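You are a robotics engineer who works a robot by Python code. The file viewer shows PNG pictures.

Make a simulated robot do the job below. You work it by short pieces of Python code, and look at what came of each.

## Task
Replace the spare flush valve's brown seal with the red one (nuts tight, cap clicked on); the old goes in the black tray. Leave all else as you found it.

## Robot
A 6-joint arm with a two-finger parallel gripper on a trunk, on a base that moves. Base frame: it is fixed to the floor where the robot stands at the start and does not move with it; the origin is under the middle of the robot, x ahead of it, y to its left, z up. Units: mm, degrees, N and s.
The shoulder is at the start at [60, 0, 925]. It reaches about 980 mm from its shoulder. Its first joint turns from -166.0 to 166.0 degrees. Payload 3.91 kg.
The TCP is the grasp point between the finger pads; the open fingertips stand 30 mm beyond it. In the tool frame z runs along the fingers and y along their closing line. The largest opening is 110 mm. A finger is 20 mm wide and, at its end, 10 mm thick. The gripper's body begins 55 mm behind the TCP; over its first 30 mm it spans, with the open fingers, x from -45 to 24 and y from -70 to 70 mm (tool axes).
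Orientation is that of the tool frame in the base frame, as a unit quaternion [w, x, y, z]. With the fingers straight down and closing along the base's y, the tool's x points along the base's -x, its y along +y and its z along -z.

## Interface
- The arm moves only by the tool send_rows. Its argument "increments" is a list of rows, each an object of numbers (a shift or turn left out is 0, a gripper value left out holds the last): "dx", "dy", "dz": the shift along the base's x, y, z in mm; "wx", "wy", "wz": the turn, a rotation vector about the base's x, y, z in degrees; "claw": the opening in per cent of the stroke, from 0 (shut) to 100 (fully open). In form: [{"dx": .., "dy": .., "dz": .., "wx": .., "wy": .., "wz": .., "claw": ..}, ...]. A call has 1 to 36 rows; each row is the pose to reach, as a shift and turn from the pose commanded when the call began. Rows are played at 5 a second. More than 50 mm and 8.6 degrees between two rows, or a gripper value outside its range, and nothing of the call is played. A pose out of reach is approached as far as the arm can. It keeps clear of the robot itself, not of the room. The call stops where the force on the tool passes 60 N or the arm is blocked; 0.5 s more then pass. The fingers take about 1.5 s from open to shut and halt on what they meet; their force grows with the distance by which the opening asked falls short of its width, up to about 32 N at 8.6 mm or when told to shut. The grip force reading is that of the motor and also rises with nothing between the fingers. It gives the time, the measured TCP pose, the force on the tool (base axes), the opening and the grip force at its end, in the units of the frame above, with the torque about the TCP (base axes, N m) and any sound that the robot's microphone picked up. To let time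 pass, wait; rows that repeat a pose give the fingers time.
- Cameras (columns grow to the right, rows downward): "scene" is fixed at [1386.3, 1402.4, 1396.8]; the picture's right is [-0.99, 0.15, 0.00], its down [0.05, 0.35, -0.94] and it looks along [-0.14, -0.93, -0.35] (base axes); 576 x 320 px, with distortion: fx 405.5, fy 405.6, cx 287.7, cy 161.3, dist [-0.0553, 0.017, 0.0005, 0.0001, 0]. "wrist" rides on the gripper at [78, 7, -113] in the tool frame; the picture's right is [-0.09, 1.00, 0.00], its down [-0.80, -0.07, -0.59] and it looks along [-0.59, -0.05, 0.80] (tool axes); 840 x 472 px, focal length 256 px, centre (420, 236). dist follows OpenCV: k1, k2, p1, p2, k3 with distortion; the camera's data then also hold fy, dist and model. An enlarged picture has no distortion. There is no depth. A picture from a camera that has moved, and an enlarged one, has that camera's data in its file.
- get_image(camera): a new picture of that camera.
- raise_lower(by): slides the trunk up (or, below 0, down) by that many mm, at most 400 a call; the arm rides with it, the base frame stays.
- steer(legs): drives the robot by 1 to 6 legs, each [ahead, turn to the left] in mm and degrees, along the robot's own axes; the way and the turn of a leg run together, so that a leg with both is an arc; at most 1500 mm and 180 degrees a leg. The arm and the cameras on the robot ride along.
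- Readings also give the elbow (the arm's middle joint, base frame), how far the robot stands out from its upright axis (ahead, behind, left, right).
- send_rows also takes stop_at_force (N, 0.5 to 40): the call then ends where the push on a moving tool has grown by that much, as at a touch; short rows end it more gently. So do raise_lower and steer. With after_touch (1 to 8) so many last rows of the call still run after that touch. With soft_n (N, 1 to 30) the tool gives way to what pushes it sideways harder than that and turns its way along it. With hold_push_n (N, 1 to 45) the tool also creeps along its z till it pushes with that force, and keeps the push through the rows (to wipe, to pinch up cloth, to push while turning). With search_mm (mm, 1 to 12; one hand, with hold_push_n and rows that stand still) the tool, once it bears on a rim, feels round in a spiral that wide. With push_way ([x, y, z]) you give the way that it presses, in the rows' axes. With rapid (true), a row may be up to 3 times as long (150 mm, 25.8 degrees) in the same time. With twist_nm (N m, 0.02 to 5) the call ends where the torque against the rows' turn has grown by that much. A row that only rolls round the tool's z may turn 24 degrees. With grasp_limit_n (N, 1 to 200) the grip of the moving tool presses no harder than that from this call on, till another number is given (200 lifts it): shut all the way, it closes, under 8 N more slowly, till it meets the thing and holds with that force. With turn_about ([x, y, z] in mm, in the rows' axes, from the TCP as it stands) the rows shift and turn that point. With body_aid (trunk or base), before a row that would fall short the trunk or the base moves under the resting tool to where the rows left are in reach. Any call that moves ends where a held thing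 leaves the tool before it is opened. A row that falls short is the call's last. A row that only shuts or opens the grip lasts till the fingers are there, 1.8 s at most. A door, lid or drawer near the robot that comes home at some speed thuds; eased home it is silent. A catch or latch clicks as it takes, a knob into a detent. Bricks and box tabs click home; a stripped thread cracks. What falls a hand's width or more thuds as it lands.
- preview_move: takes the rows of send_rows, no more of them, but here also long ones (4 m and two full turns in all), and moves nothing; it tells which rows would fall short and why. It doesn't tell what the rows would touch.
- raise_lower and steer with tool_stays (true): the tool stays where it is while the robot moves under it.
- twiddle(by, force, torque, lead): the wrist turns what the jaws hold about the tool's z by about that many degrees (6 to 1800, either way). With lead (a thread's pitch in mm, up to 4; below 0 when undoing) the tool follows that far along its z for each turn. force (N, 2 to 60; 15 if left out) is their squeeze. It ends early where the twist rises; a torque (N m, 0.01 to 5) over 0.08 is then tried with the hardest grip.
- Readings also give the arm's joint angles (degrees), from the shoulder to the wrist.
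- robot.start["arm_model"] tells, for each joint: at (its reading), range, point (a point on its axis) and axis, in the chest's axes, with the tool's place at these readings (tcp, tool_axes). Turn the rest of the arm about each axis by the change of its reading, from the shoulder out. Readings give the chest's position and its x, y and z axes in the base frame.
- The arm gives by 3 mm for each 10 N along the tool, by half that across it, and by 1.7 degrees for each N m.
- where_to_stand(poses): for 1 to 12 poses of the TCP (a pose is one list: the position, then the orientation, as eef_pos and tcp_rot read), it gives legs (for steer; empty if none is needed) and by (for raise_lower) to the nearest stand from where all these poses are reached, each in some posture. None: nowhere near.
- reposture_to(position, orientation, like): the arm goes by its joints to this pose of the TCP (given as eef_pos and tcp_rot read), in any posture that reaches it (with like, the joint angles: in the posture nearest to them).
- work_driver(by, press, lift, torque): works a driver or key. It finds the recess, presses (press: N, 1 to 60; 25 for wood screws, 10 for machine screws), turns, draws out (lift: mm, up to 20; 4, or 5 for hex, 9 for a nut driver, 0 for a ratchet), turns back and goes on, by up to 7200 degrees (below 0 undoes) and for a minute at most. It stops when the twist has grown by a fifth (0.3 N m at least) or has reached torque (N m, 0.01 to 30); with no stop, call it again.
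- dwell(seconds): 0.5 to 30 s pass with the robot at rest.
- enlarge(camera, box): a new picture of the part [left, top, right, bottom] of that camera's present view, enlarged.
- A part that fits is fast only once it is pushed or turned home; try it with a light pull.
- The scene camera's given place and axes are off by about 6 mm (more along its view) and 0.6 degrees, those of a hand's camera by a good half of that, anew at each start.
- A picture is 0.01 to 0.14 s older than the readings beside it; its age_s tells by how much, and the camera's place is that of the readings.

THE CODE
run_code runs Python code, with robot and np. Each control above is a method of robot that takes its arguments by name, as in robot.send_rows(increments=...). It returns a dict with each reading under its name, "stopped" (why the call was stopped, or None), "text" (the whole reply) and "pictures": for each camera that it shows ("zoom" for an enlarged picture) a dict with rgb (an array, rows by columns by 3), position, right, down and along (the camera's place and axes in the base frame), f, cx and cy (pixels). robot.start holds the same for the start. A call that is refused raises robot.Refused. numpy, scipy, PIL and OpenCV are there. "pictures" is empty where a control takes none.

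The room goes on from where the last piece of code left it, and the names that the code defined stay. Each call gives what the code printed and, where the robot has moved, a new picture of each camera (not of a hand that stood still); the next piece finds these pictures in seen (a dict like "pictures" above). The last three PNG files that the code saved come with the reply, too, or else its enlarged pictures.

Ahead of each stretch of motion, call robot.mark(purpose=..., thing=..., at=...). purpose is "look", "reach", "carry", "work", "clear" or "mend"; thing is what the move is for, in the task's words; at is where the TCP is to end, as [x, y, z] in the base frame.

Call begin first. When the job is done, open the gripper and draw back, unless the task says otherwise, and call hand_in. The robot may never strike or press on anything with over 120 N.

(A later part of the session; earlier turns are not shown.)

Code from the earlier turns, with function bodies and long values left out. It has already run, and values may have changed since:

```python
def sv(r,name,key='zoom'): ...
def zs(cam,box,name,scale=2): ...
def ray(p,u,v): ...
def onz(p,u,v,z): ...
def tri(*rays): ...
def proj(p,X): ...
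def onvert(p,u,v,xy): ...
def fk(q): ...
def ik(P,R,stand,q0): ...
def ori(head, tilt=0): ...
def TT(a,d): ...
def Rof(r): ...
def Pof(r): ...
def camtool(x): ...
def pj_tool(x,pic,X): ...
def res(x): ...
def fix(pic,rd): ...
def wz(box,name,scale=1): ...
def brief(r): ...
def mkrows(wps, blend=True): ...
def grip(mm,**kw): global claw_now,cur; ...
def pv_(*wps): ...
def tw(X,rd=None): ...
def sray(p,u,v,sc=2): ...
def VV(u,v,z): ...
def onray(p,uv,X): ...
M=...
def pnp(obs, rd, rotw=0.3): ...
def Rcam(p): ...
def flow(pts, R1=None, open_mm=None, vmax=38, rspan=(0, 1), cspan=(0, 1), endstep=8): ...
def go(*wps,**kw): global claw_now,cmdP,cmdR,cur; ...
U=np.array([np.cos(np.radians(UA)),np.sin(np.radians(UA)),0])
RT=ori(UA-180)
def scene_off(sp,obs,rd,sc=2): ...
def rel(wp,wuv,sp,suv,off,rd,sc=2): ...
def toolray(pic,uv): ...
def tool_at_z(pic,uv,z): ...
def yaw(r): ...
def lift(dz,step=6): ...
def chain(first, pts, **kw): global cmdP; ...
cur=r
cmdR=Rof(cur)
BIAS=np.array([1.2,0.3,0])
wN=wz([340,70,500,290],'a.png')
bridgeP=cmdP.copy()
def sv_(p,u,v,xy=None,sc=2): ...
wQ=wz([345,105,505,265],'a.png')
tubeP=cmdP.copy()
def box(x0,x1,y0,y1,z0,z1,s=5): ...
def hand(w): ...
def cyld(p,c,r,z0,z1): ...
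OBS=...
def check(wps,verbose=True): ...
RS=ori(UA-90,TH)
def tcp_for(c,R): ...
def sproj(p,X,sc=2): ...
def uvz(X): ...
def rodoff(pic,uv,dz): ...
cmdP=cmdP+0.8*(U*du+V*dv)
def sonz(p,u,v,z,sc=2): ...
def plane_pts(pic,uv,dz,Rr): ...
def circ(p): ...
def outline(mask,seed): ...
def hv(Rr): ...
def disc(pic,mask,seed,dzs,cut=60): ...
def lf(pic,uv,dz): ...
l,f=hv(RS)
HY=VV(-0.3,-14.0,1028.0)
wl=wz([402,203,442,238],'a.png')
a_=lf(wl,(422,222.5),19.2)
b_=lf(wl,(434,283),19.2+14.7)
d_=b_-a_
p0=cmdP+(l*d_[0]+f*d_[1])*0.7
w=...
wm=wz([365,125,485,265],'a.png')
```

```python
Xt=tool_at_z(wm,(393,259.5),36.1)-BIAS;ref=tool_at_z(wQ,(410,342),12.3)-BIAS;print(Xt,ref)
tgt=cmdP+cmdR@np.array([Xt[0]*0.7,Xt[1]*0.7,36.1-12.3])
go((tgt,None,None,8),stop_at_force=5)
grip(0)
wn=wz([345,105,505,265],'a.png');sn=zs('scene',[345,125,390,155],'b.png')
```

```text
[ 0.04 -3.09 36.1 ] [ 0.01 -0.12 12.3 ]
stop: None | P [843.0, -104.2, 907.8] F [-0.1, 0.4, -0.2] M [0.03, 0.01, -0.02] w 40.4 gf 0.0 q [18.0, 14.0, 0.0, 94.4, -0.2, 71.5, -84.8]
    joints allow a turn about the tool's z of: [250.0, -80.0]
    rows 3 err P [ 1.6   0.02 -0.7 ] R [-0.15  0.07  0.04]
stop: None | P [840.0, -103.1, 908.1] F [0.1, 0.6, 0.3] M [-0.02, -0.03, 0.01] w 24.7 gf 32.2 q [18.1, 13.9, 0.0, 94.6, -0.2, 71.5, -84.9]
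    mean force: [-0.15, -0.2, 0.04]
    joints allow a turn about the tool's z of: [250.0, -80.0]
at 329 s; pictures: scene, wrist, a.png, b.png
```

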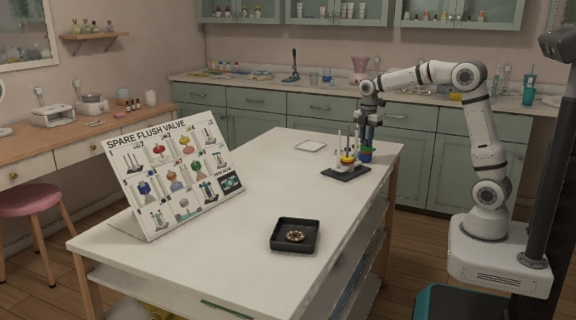

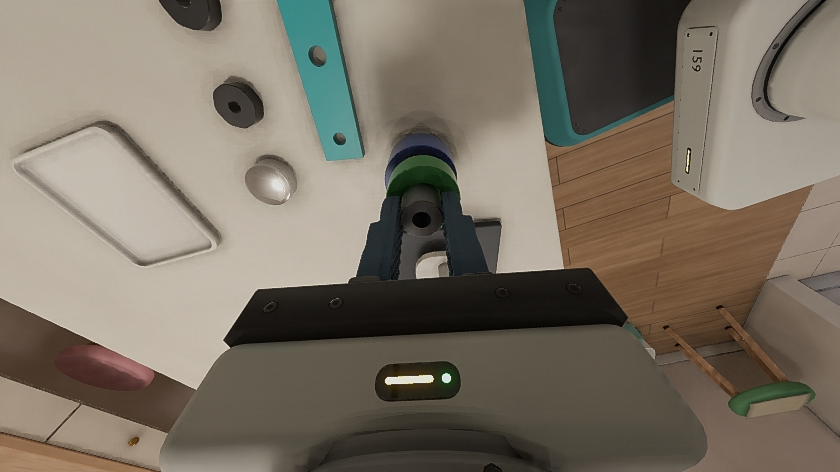

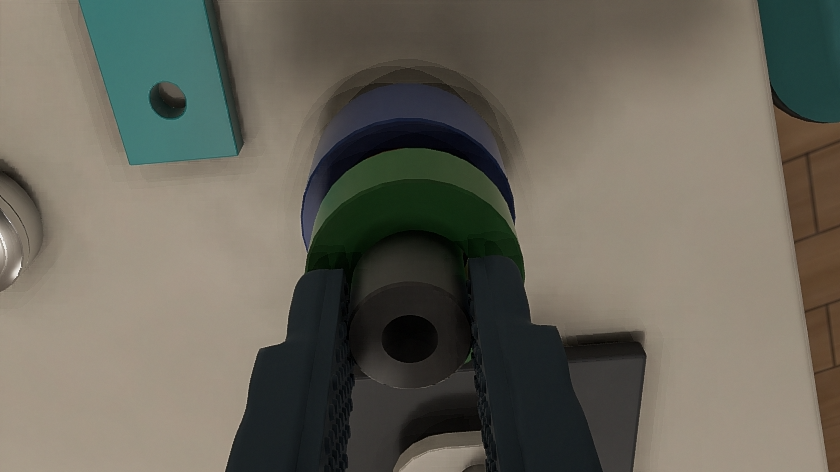

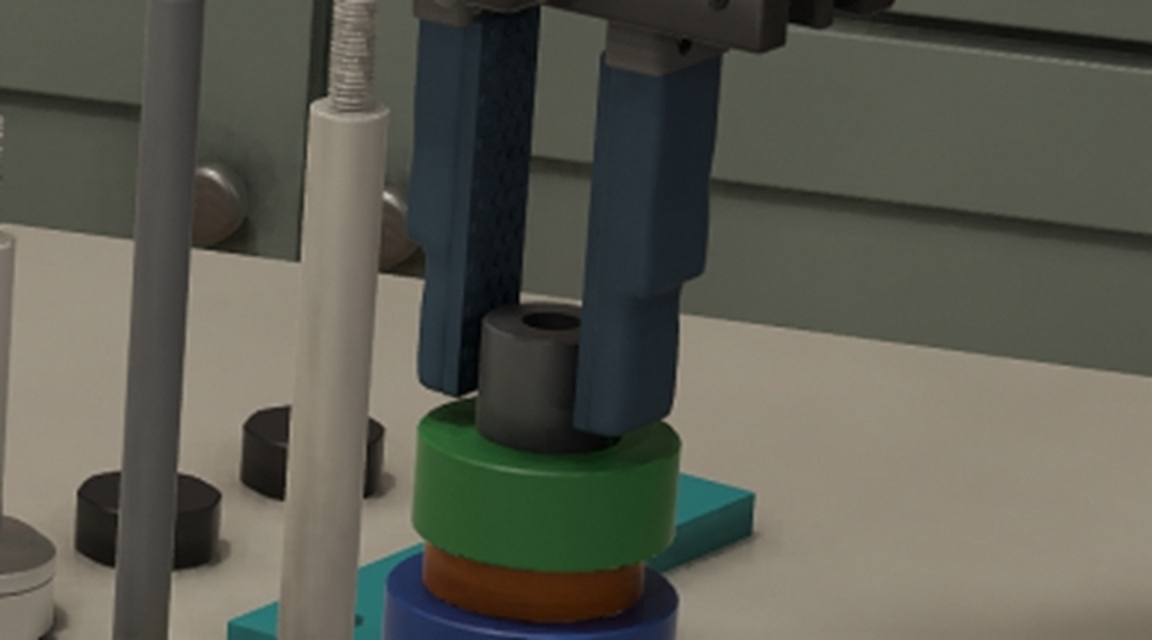

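```python
HT=VV(0,0,1110.0)
robot.mark(purpose='carry',thing='grey tube with its rings',at=VV(0,0,971).round().tolist())
w=chain([lift(16,8)],[np.r_[cmdP[:2],1060],VV(-135,12,1128),VV(-10,0,1132),HT+[0,0,12],HT],R1=RT,vmax=30,endstep=5)
for p_ in w:
    c=p_[0]-[0,0,107.5];pts=np.array([c+[28*np.cos(t),28*np.sin(t),0] for t in np.linspace(0,6.28,40)]+[c])
    print(uvz(p_[0]).round(0),round(min(cyld(pts,*OBS[k]) for k in ('rod','postR')),1))
pv_(*w)
go(*w)
wo=wz([345,105,505,265],'a.png');so=zs('scene',[325,100,385,140],'b.png');curo=cur;wo2=wz([360,30,480,150],'c.png')
```

```text
[-150.   17.  924.] 62.3
[-150.   17.  940.] 62.3
[-150.   17.  966.] 62.1
[-149.   17.  994.] 61.7
[-149.   17. 1022.] 60.9
[-147.   16. 1050.] 59.5
[-145.   15. 1077.] 57.2
[-139.   14. 1104.] 51.8
[-118.   11. 1122.] 41.3
[ -91.    8. 1129.] 36.2
[ -63.    5. 1130.] 37.9
[ -35.    2. 1131.] 28.2
[ -11.    0. 1129.] 27.3
[  -1.    0. 1118.] 16.0
[   0.    0. 1110.] 7.5
16 every row is in reach
stop: None | P [950.5, -0.2, 1107.2] F [-0.3, -0.4, 0.2] M [-0.01, -0.01, 0.01] w 24.7 gf 31.8 q [1.1, 19.4, 0.0, 55.5, -0.2, 105.1, -68.0]
    joints allow a turn about the tool's z of: [240.0, -100.0]
    rows 16 err P [ 0.17 -0.55 -2.8 ] R [-0.15  0.07  0.04]
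at 332 s; pictures: scene, wrist, a.png, b.png, c.png
```

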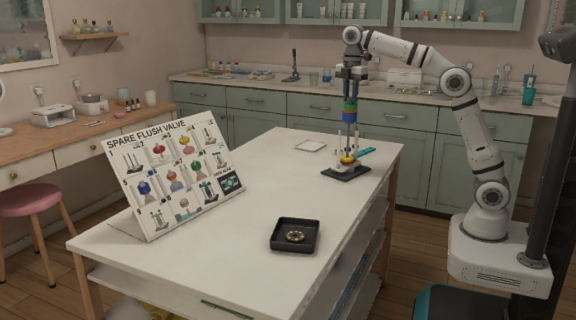

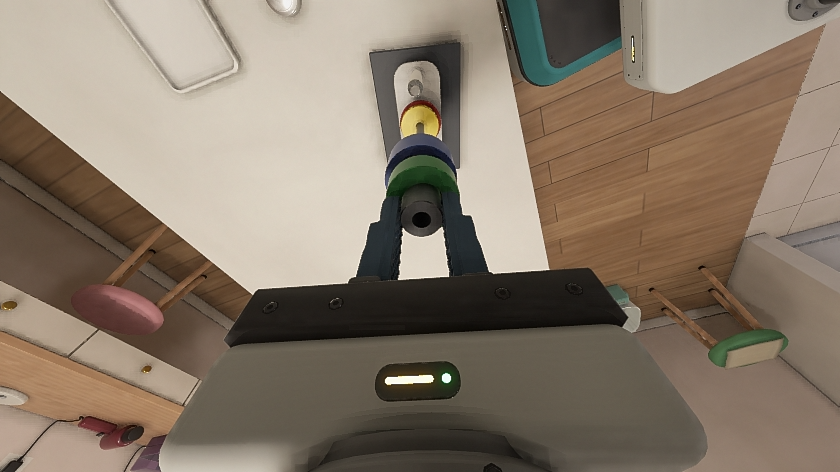

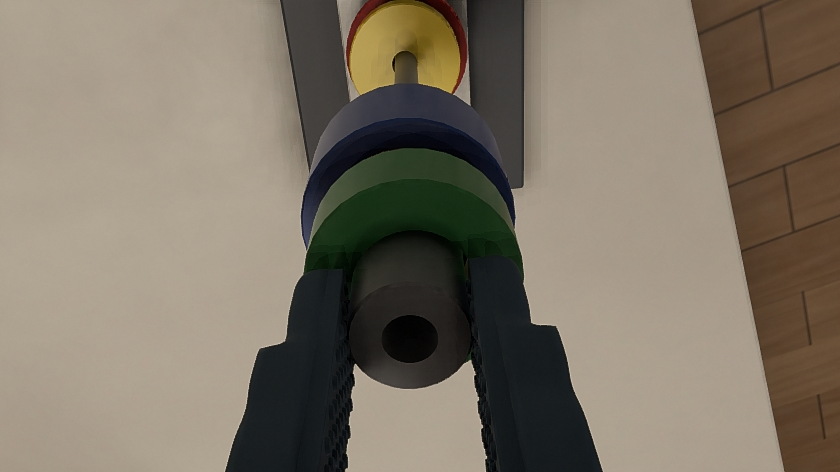

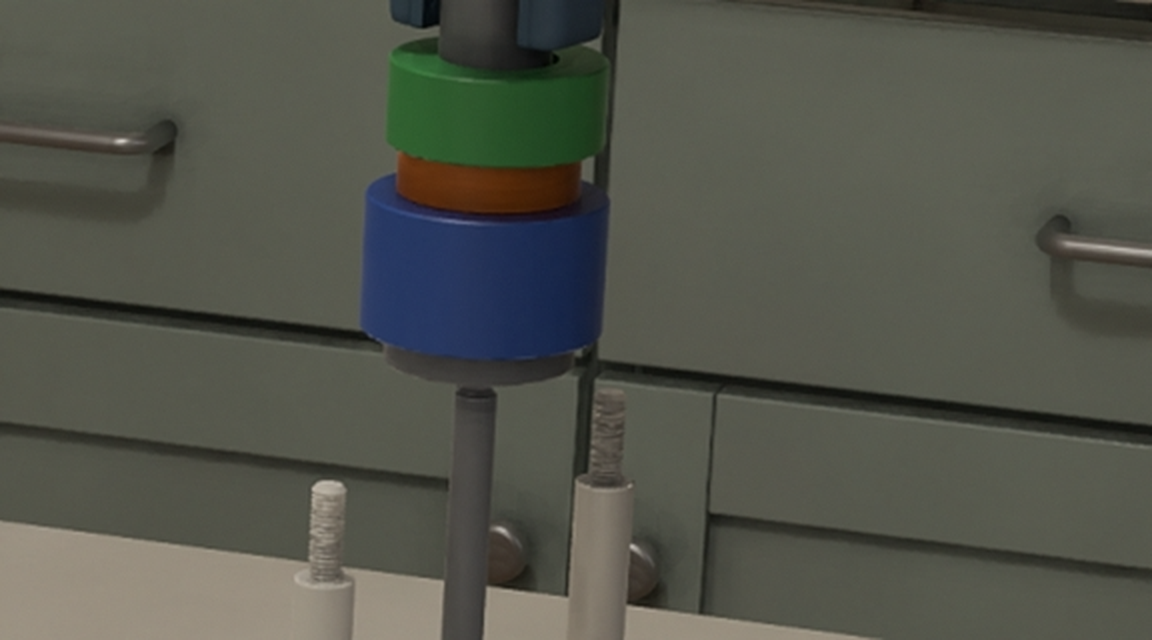

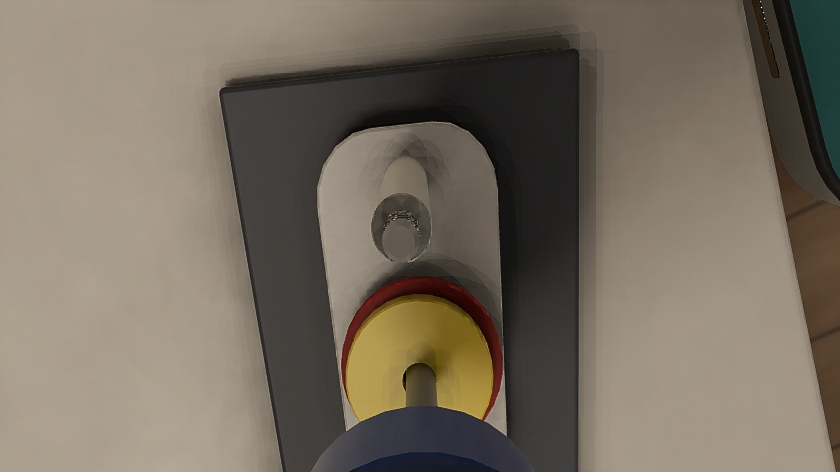

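```python
print(tool_at_z(wo2,(402,240),124.5)-BIAS,tool_at_z(wo2,(420,379),244)-BIAS)
p0=cmdP.copy()
go((p0+[0,0,-18],None,None,3),(p0+[0,0,-60],None,None,5),stop_at_force=6)
wp=wz([345,105,505,265],'a.png');sp=zs('scene',[320,105,395,155],'b.png')
```

```text
[ 54.8   -0.03 124.5 ] [ -0.05  -1.03 244.  ]
stop: None | P [951.0, 0.7, 1048.4] F [0.6, 0.0, -0.7] M [0.05, -0.04, 0.02] w 24.7 gf 32.1 q [1.1, 16.5, 0.0, 69.1, -0.2, 94.5, -68.0]
    joints allow a turn about the tool's z of: [240.0, -100.0]
    rows 15 err P [ 0.67  0.35 -1.6 ] R [-0.15  0.07  0.04]
at 336 s; pictures: scene, wrist, a.png, b.png
```

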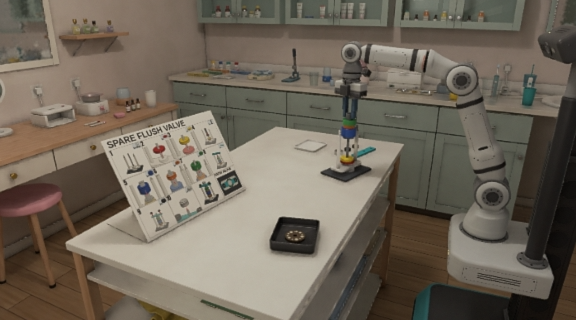

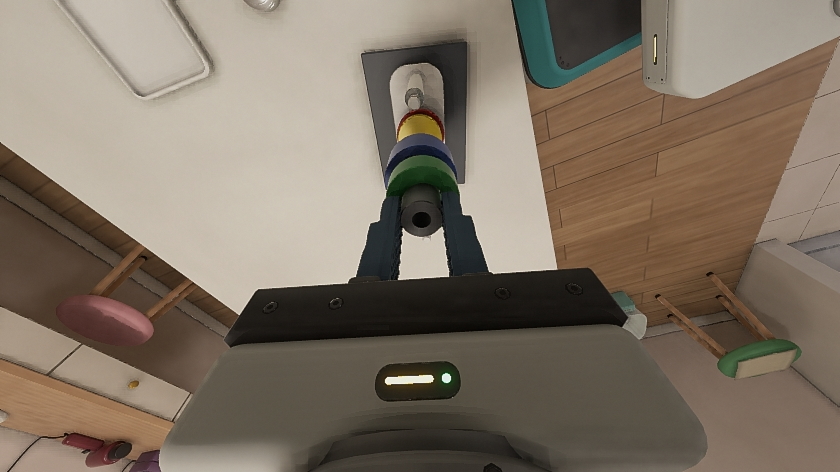

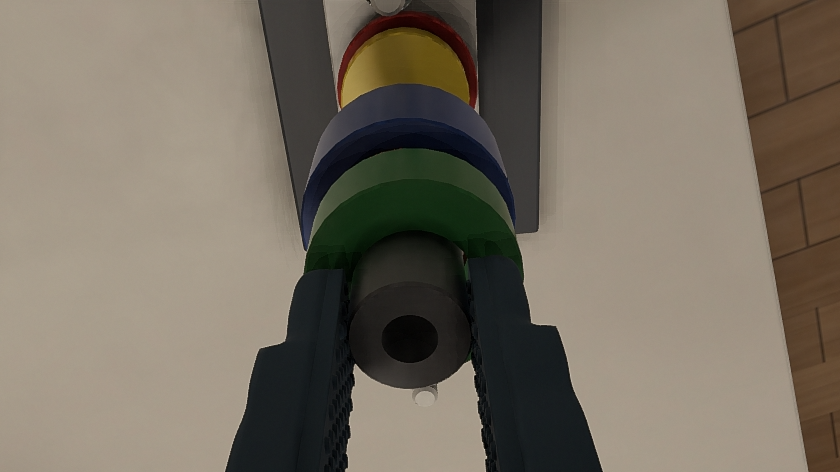

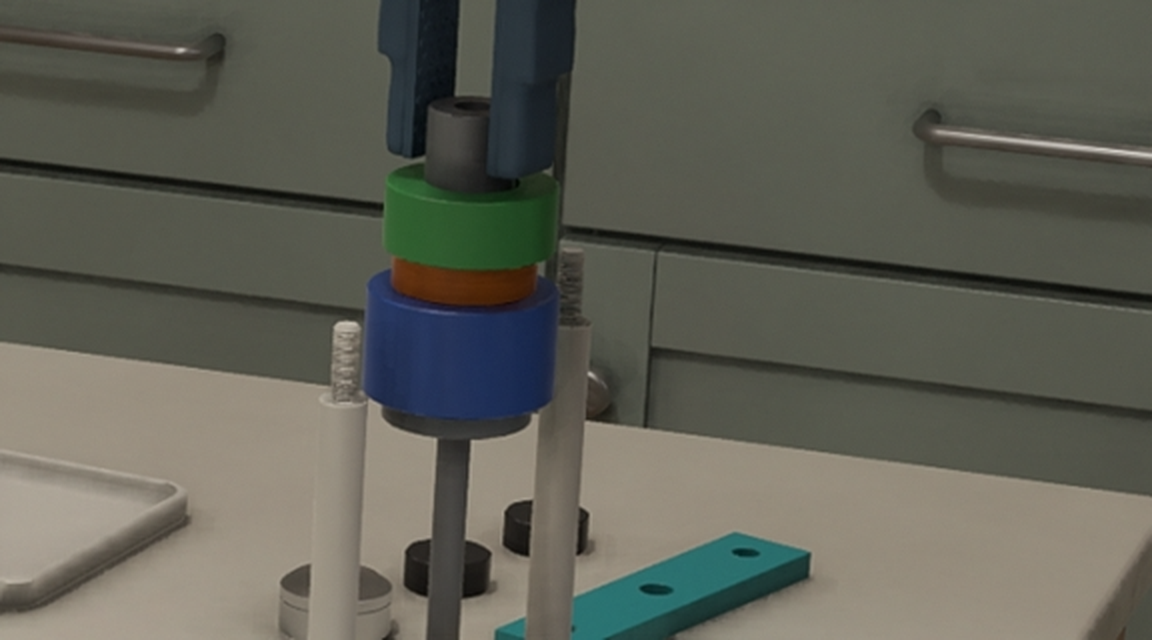

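```python
go((np.r_[p0[:2],979],None,None,5),stop_at_force=8)
if not cur['stopped']: go((np.r_[p0[:2],965],None,None,2),stop_at_force=4)
wp=wz([365,145,485,295],'a.png');sp=zs('scene',[312,120,387,180],'b.png');sp2=zs('scene',[325,112,370,142],'c.png')
```

```text
stop: None | P [950.2, 0.6, 976.9] F [0.5, -0.9, 0.0] M [-0.02, -0.02, 0.0] w 24.7 gf 31.9 q [1.0, 15.6, 0.0, 81.5, -0.2, 83.0, -67.9]
    joints allow a turn about the tool's z of: [240.0, -100.0]
    rows 15 err P [-0.13  0.25 -2.1 ] R [-0.15  0.07  0.04]
stop: stopped in row 6: the force on the tool changed by as much as was asked; the commanded pose now lies on the row's line, as far along as the tool got | P [951.5, 0.7, 969.8] F [0.5, 0.2, 1.0] M [-0.01, -0.02, -0.02] w 24.7 gf 31.9 q [1.0, 15.6, 0.0, 82.5, -0.2, 81.9, -67.9]
    joints allow a turn about the tool's z of: [240.0, -100.0]
    stopped in row 6: the force on the tool changed by as much as was asked; the commanded pose now lies on the row's line, as far along as the tool got
    rows 7 err P [1.17 0.35 4.8 ] R [-0.15  0.07  0.04]
at 341 s; pictures: scene, wrist, a.png, b.png, c.png
```

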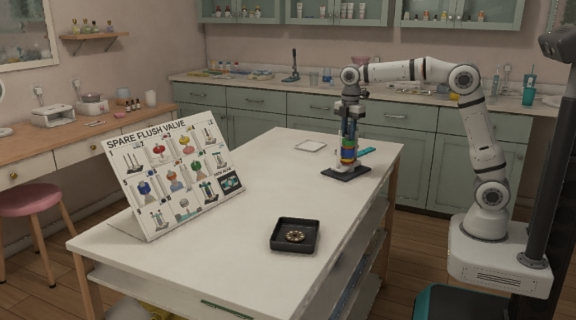

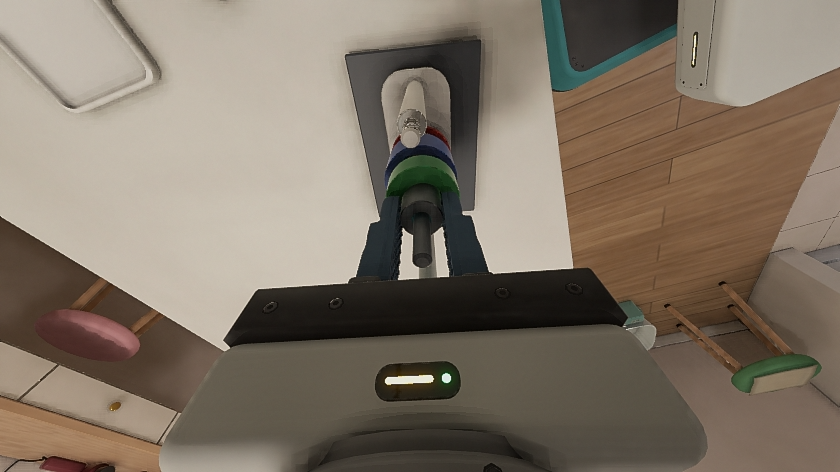

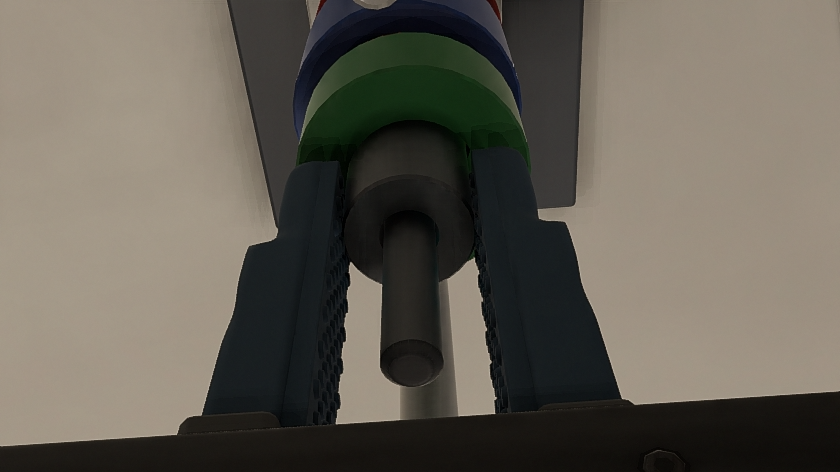

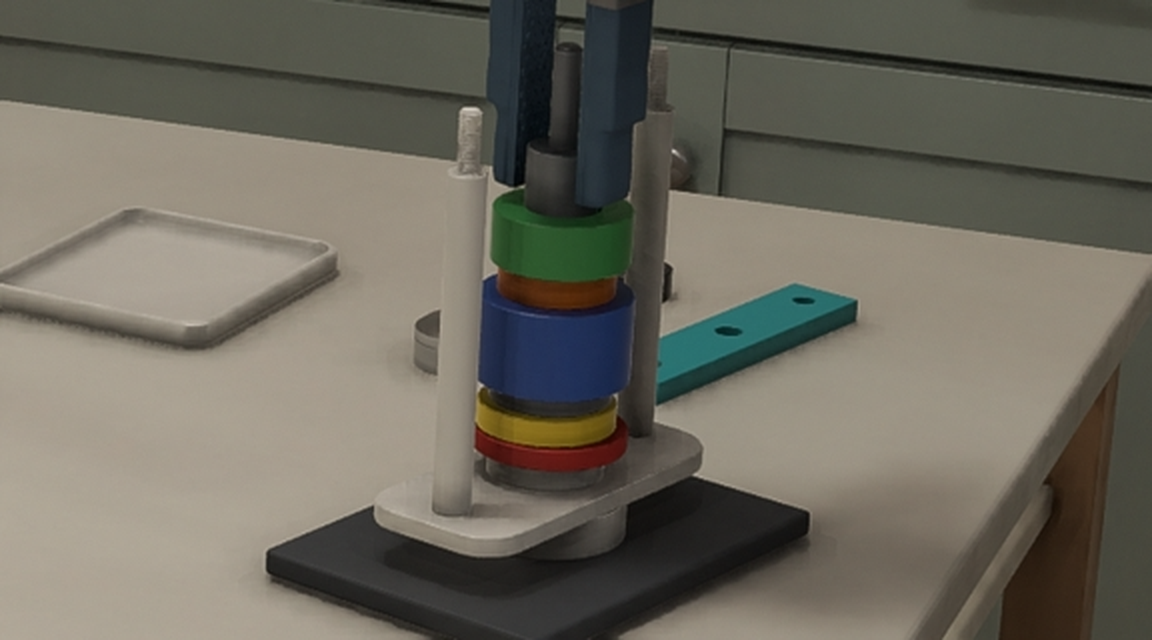

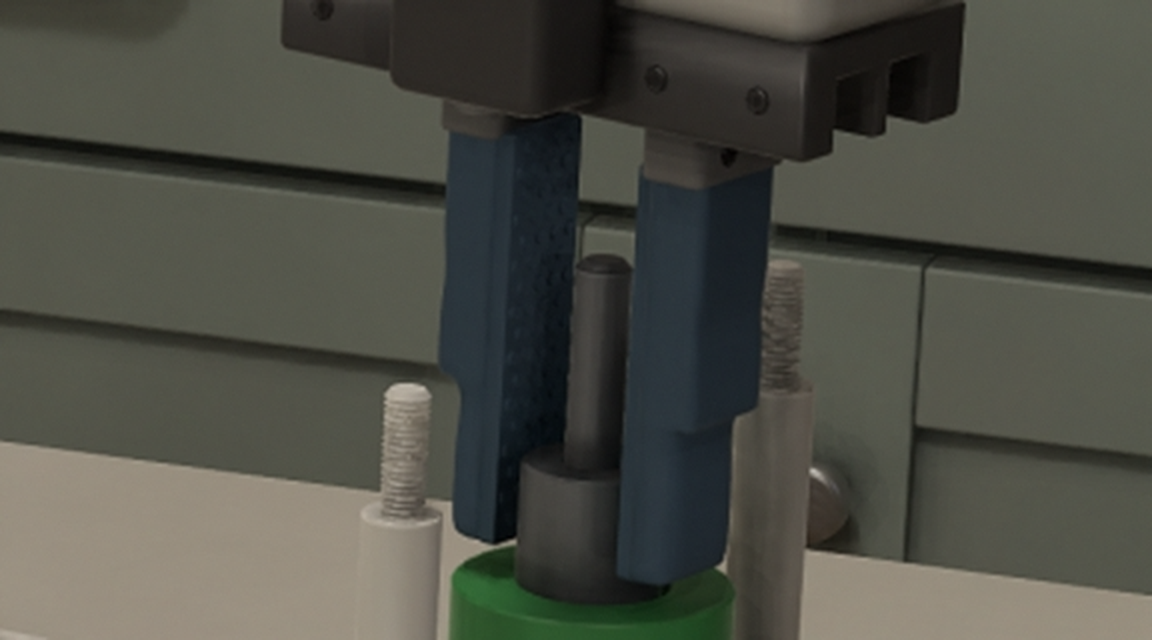

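```python
cmdP[2]=971.2
robot.mark(purpose='clear',thing='grey tube with its rings',at=VV(0,0,1040).round().tolist())
grip(44)
robot.mark(purpose='reach',thing='teal bridge',at=bridgeP.round().tolist())
w=chain([lift(40,20)],[VV(0,0,1062),VV(-150,60,1050),np.r_[bridgeP[:2],960],bridgeP+[0,0,18]],R1=RT,endstep=7);check(w)
go(*w)
wq=wz([340,70,500,290],'a.png');wq2=wz([365,165,485,265],'b.png');sq=zs('scene',[345,135,390,165],'c.png')
```

```text
stop: None | P [951.7, 0.7, 969.5] F [-0.8, -0.5, 0.0] M [0.0, -0.01, 0.0] w 43.9 gf 0.1 q [1.0, 15.6, 0.0, 82.5, -0.2, 81.9, -67.9]
    mean force: [-0.16, -0.05, 0.43]
    joints allow a turn about the tool's z of: [240.0, -100.0]
0 [   0.    0. 1011.] [  1.  16.  76.  -0.  88. -68.] 0.0 rod 17.5
1 [  -2.    1. 1028.] [  1.  16.  73.  -0.  91. -68.] 0.0 rod 16.7
2 [ -21.    9. 1049.] [  4.  17.  69.  -0.  94. -70.] 0.0 rod 27.5
3 [ -55.   22. 1057.] [  8.  17.  67.  -0.  96. -75.] 0.0 postR 41.6
4 [ -90.   36. 1054.] [ 12.  18.  66.  -0.  96. -79.] 0.0 postR 43.7
5 [-125.   49. 1047.] [ 16.  19.  66.  -0.  95. -83.] 0.0 postR 63.9
6 [-157.   60. 1033.] [ 19.  20.  67.  -0.  93. -86.] 0.0 postR 91.8
7 [-187.   69. 1011.] [ 22.  21.  69.  -0.  90. -89.] 0.0 tube 84.1
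8 [-209.   74.  982.] [ 25.  21.  73.  -0.  86. -92.] 0.0 tube 61.8
9 [-224.   77.  947.] [ 26.  22.  77.  -0.  81. -93.] 0.0 tube 47.6
10 [-231.   79.  911.] [ 27.  23.  81.  -0.  76. -94.] 0.0 tube 49.7
11 [-234.   80.  882.] [ 27.  24.  84.  -0.  72. -94.] 0.0 tube 47.7
12 [-235.   80.  862.] [ 27.  24.  86.  -0.  69. -94.] 0.0 table 31.8
13 [-235.   80.  851.] [ 27.  25.  87.  -0.  68. -94.] 0.0 table 20.5
stop: None | P [812.0, -205.8, 851.1] F [-0.1, -0.1, 0.0] M [0.0, -0.04, 0.0] w 43.9 gf 0.1 q [27.2, 24.9, 0.0, 87.4, -0.2, 67.6, -94.0]
    joints allow a turn about the tool's z of: [260.0, -70.0]
    rows 15 err P [ 0.12 -0.1   0.1 ] R [-0.15  0.07  0.04]
at 345 s; pictures: scene, wrist, a.png, b.png, c.png
```

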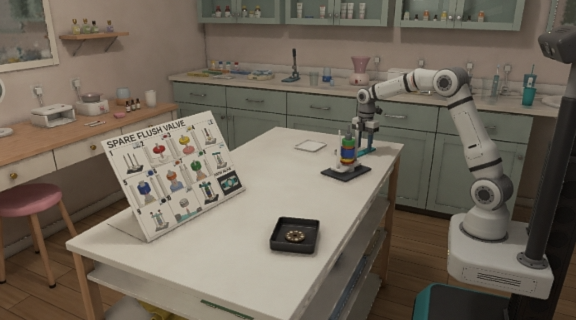

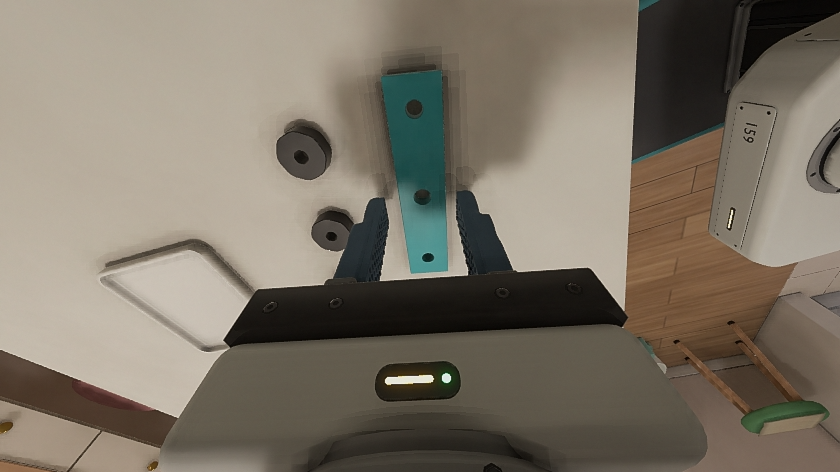

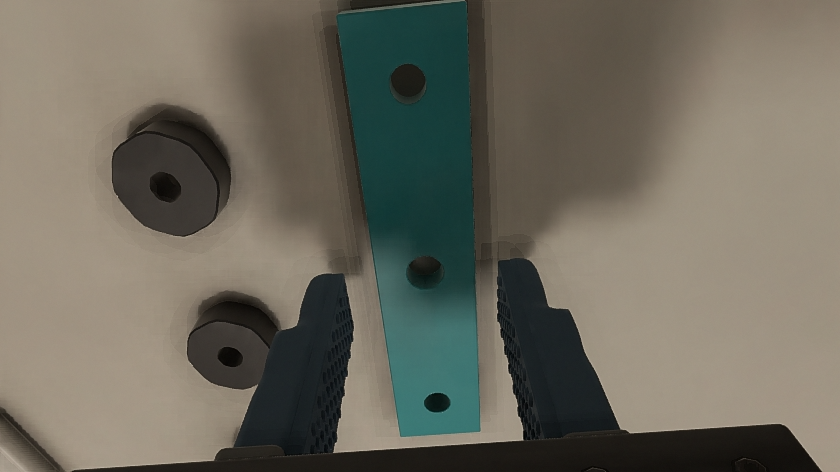

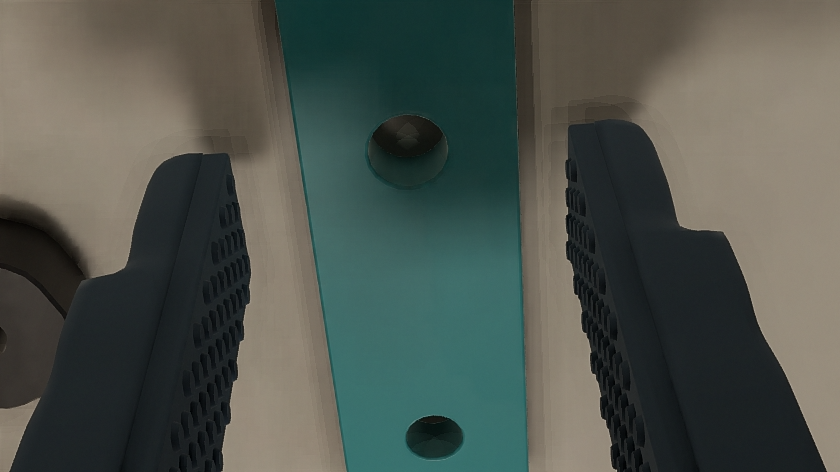

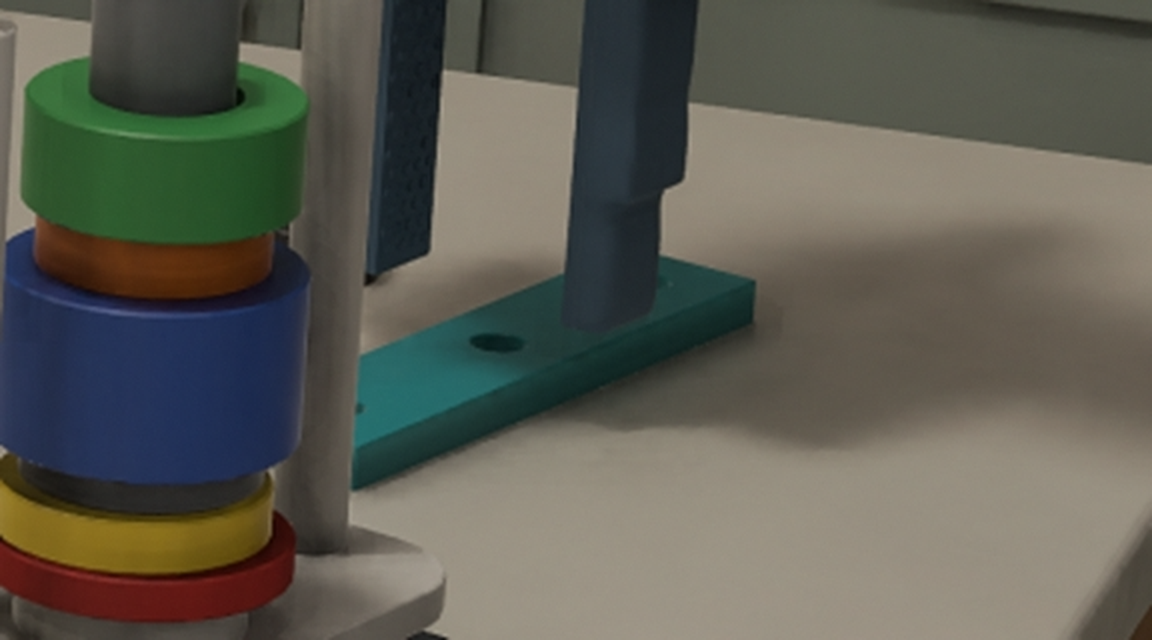

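```python
Xt=tool_at_z(wq2,(407,151),40.7)-BIAS;print(Xt,tool_at_z(wq,(408,84),40.7)-BIAS,tool_at_z(wq,(437,402.5),40.7)-BIAS)
print('ref',tool_at_z(wN,(423,306),22)-BIAS,tool_at_z(wN,(403.5,107),22)-BIAS)
tgt=cmdP+cmdR@np.array([Xt[0]*0.6,Xt[1]*0.6,40.7-22.5])
go((tgt,None,None,6),stop_at_force=5)
grip(0)
robot.mark(purpose='carry',thing='teal bridge',at=VV(0,0,993).round().tolist())
HB=VV(0,0,1031.0)
w=chain([lift(16,8)],[np.r_[cmdP[:2],1000],VV(-170,80,1065),VV(-5,5,1070),HB+[0,0,14],HB],R1=RT,vmax=34,endstep=5)
bb=box(-72,72,-16,16,22,32,4)
for p_ in w: print(uvz(p_[0]).round(0),round(min(cyld(bb@RT.T+p_[0],*o) for o in [OBS['rod'],OBS['postR'],OBS['postL'],(VV(0,0,0),28,800,960)]),1))
go(*w)
wr=wz([340,70,500,290],'a.png');wr2=wz([385,95,440,145],'b.png');sr=zs('scene',[325,112,370,142],'c.png');curr=cur
```

```text
[ 1.05  0.54 40.7 ] [55.54  0.67 40.7 ] [-53.49   0.62  40.7 ]
ref [-0.07 -0.22 22.  ] [53.94 -0.22 22.  ]
stop: None | P [812.2, -206.0, 833.1] F [0.6, 1.4, -0.7] M [-0.04, 0.02, 0.01] w 43.9 gf 0.0 q [27.3, 25.7, 0.0, 89.2, -0.2, 65.1, -94.1]
    joints allow a turn about the tool's z of: [260.0, -70.0]
    rows 4 err P [ 1.02 -0.18  0.3 ] R [-0.15  0.07  0.04]
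stop: None | P [812.3, -205.6, 833.6] F [-0.5, -0.1, 0.3] M [0.02, 0.02, -0.04] w 31.3 gf 32.2 q [27.3, 25.7, 0.0, 89.1, -0.2, 65.2, -94.1]
    mean force: [0.42, -0.09, -0.01]
    joints allow a turn about the tool's z of: [260.0, -70.0]
[-236.   80.  849.] 119.6
[-236.   80.  866.] 119.5
[-235.   80.  896.] 118.8
[-233.   80.  930.] 116.9
[-229.   80.  964.] 113.5
[-221.   80.  997.] 107.4
[-207.   80. 1028.] 96.5
[-181.   77. 1048.] 81.0
[-150.   68. 1060.] 65.8
[-119.   56. 1065.] 58.5
[ -87.   42. 1068.] 48.0
[ -57.   28. 1068.] 41.6
[ -26.   14. 1066.] 39.4
[  -3.    3. 1059.] 31.6
[  -0.    0. 1040.] 13.5
[   0.    0. 1031.] 4.0
stop: None | P [948.7, -2.3, 1031.3] F [0.5, -0.6, -0.1] M [-0.03, 0.0, 0.02] w 31.2 gf 32.5 q [1.3, 15.9, 0.0, 72.9, -0.2, 91.3, -68.2]
    joints allow a turn about the tool's z of: [240.0, -100.0]
    rows 17 err P [-1.63 -2.65  0.3 ] R [-0.15  0.07  0.04]
at 351 s; pictures: scene, wrist, a.png, b.png, c.png
```

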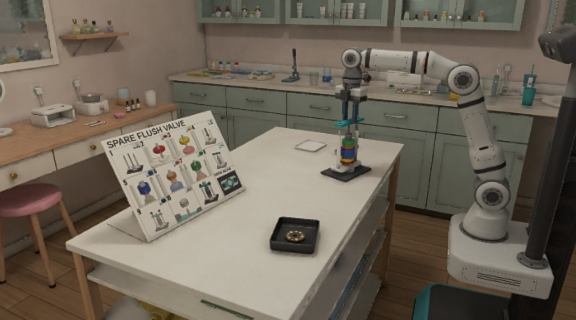

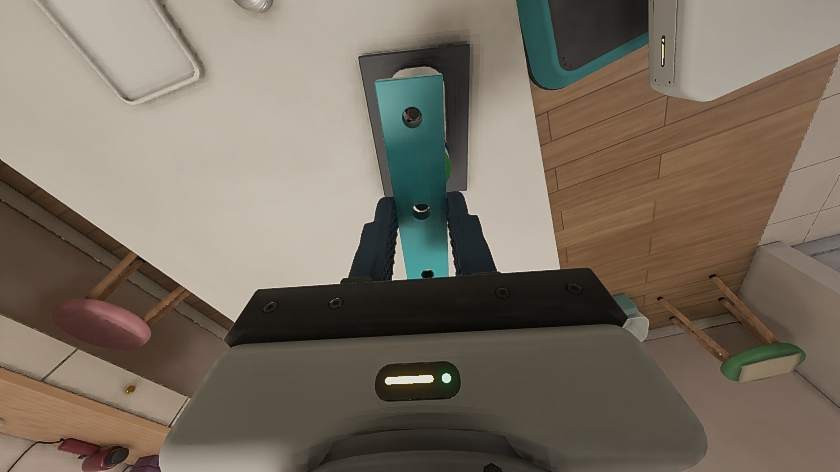

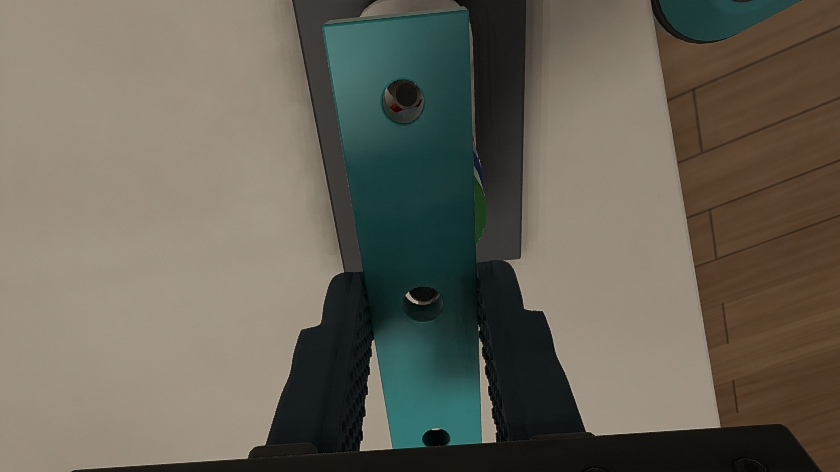

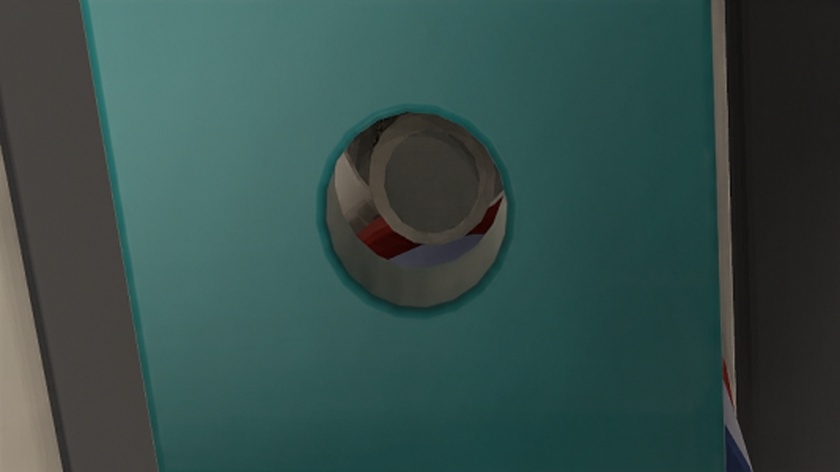

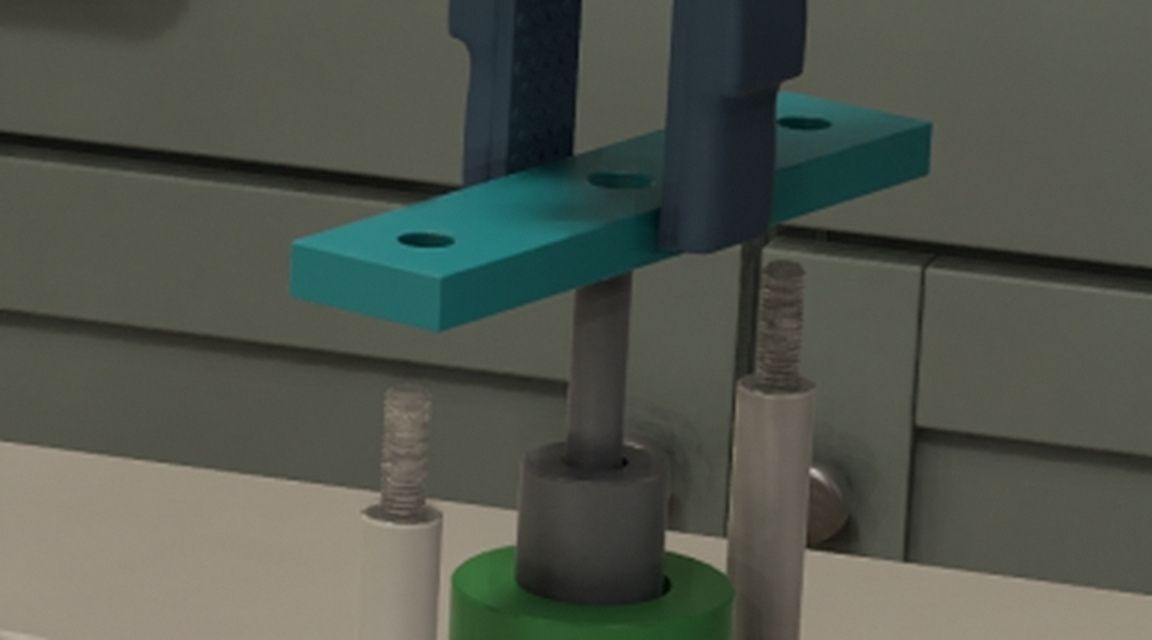

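```python
h_=tool_at_z(wr2,(416,211),22.5);s_=tool_at_z(wr2,(432,183),48.6);print(h_,s_,s_-h_)
wr3=wz([400,190,445,230],'a.png')
sright=np.array([-0.9545,0.298,0]);print('scene right in tool',sright@RT)
for n,X,uv in [('L',VV(54.25,0,1008.8),(426,240)),('C',VV(0,0,1008.8),(620,180.5)),('R',VV(-54.25,0,1008.8),(804,123))]: print(n,sproj(sr,X),uv)
for n,X,uv in [('sL',M['sL'],(407.5,388)),('sR',M['sR'],(783.5,266))]: print(n,sproj(sr,X),uv)
```

```text
[56.23  0.06 22.5 ] [52.66  0.04 48.6 ] [-3.57 -0.02 26.1 ]
scene right in tool [0.58 0.82 0.  ]
L [417.6  239.63] (426, 240)
C [608.96 180.01] (620, 180.5)
R [791.22 123.22] (804, 123)
sL [410.62 388.03] (407.5, 388)
sR [782.51 265.34] (783.5, 266)
at 351 s; pictures: a.png
```

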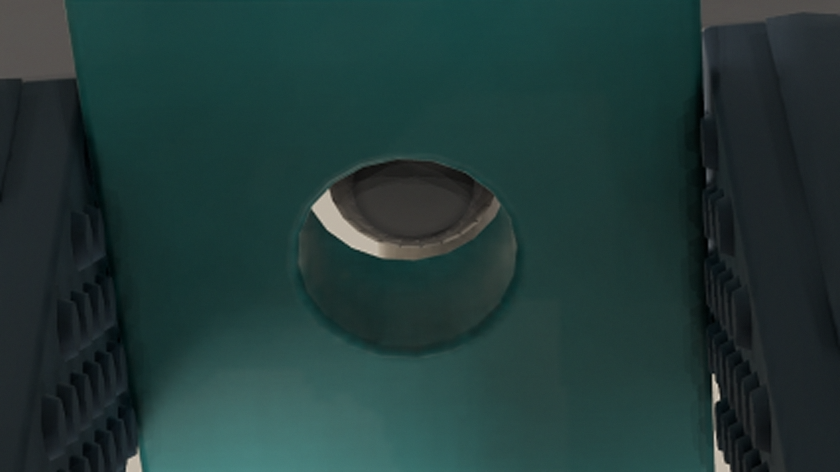

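```python
go((cmdP+U*3.2+[0,0,-2.0],None,None,4),stop_at_force=3)
wr2=wz([385,95,440,145],'b.png');sr=zs('scene',[325,112,370,142],'c.png');wr3=wz([400,190,445,230],'a.png')
```

```text
stop: None | P [952.4, 0.1, 1028.8] F [0.3, -0.2, -0.5] M [-0.03, 0.03, 0.0] w 31.2 gf 32.6 q [0.9, 16.1, 0.0, 72.7, -0.2, 91.2, -67.8]
    joints allow a turn about the tool's z of: [240.0, -100.0]
    rows 1 err P [-0.48 -2.19 -0.2 ] R [-0.15  0.07  0.04]
at 352 s; pictures: scene, wrist, b.png, c.png, a.png
```

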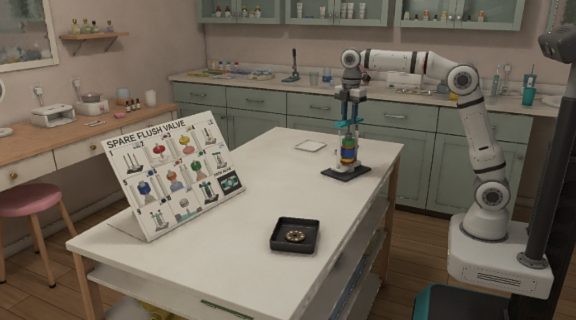

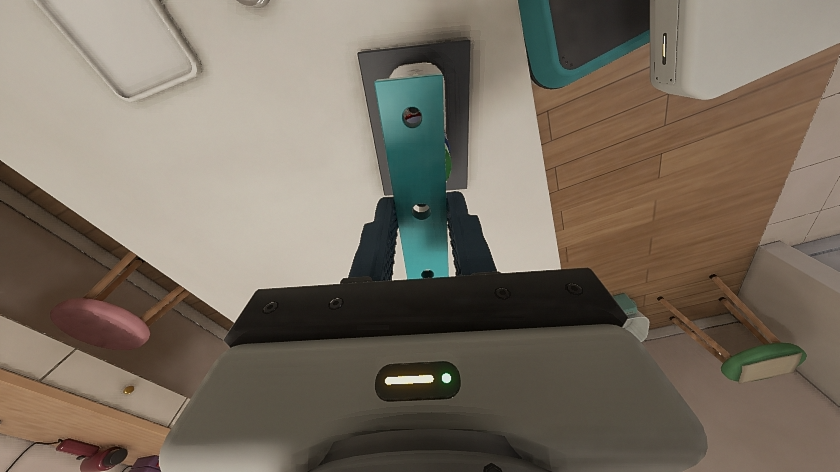

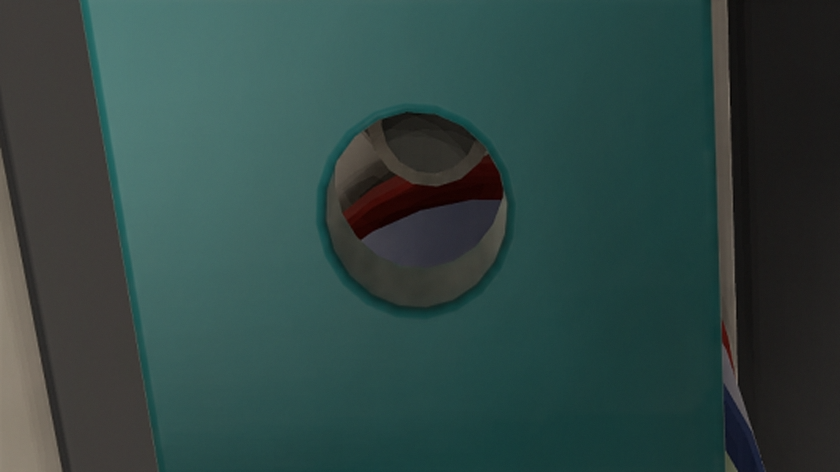

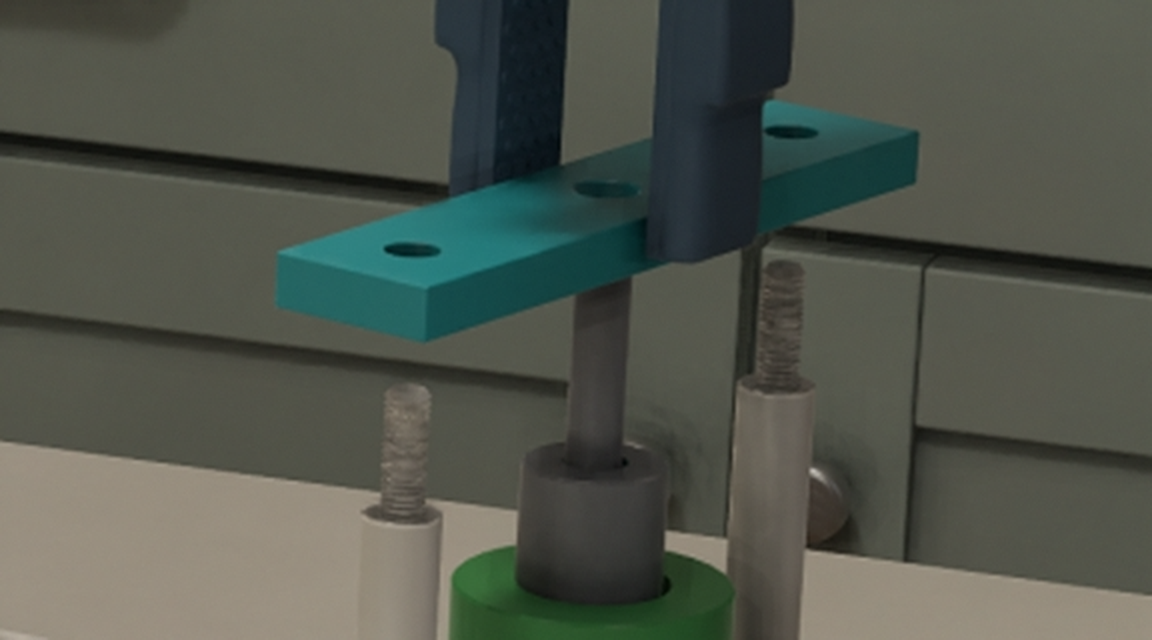

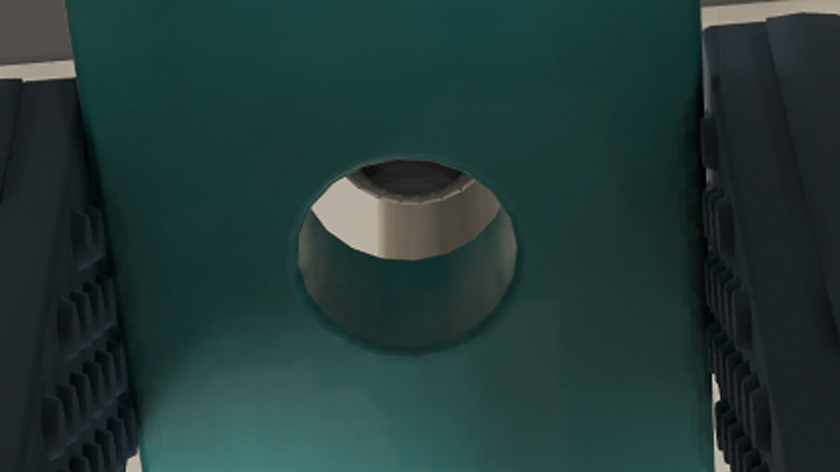

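```python
s_=tool_at_z(wr2,(428,121),47.2);print(s_-h_)
p0=cmdP.copy()
go((np.r_[p0[:2],999],None,None,3),stop_at_force=7)
if not cur['stopped']: go((np.r_[p0[:2],987],None,None,2),stop_at_force=5)
ws=wz([340,70,500,290],'a.png');ss=zs('scene',[325,112,370,142],'c.png')
```

```text
[ 0.18  0.14 24.7 ]
stop: None | P [950.9, 2.1, 999.1] F [-1.4, -1.0, -0.5] M [-0.03, 0.04, 0.0] w 31.2 gf 31.5 q [0.8, 15.7, 0.0, 78.1, -0.3, 86.3, -67.6]
    joints allow a turn about the tool's z of: [240.0, -100.0]
    rows 10 err P [-1.98 -0.19  0.1 ] R [-0.29  0.14  0.04]
stop: stopped in row 5: the force on the tool changed by as much as was asked; the commanded pose now lies on the row's line, as far along as the tool got | P [950.8, 1.6, 991.6] F [-0.1, 0.0, 0.1] M [0.01, 0.02, 0.01] w 31.2 gf 32.1 q [0.8, 15.6, 0.0, 79.1, -0.2, 85.4, -67.7]
    joints allow a turn about the tool's z of: [240.0, -100.0]
    stopped in row 5: the force on the tool changed by as much as was asked; the commanded pose now lies on the row's line, as far along as the tool got
    rows 6 err P [-2.08 -0.69  4.6 ] R [-0.15  0.07  0.04]
at 356 s; pictures: scene, wrist, a.png, c.png
```

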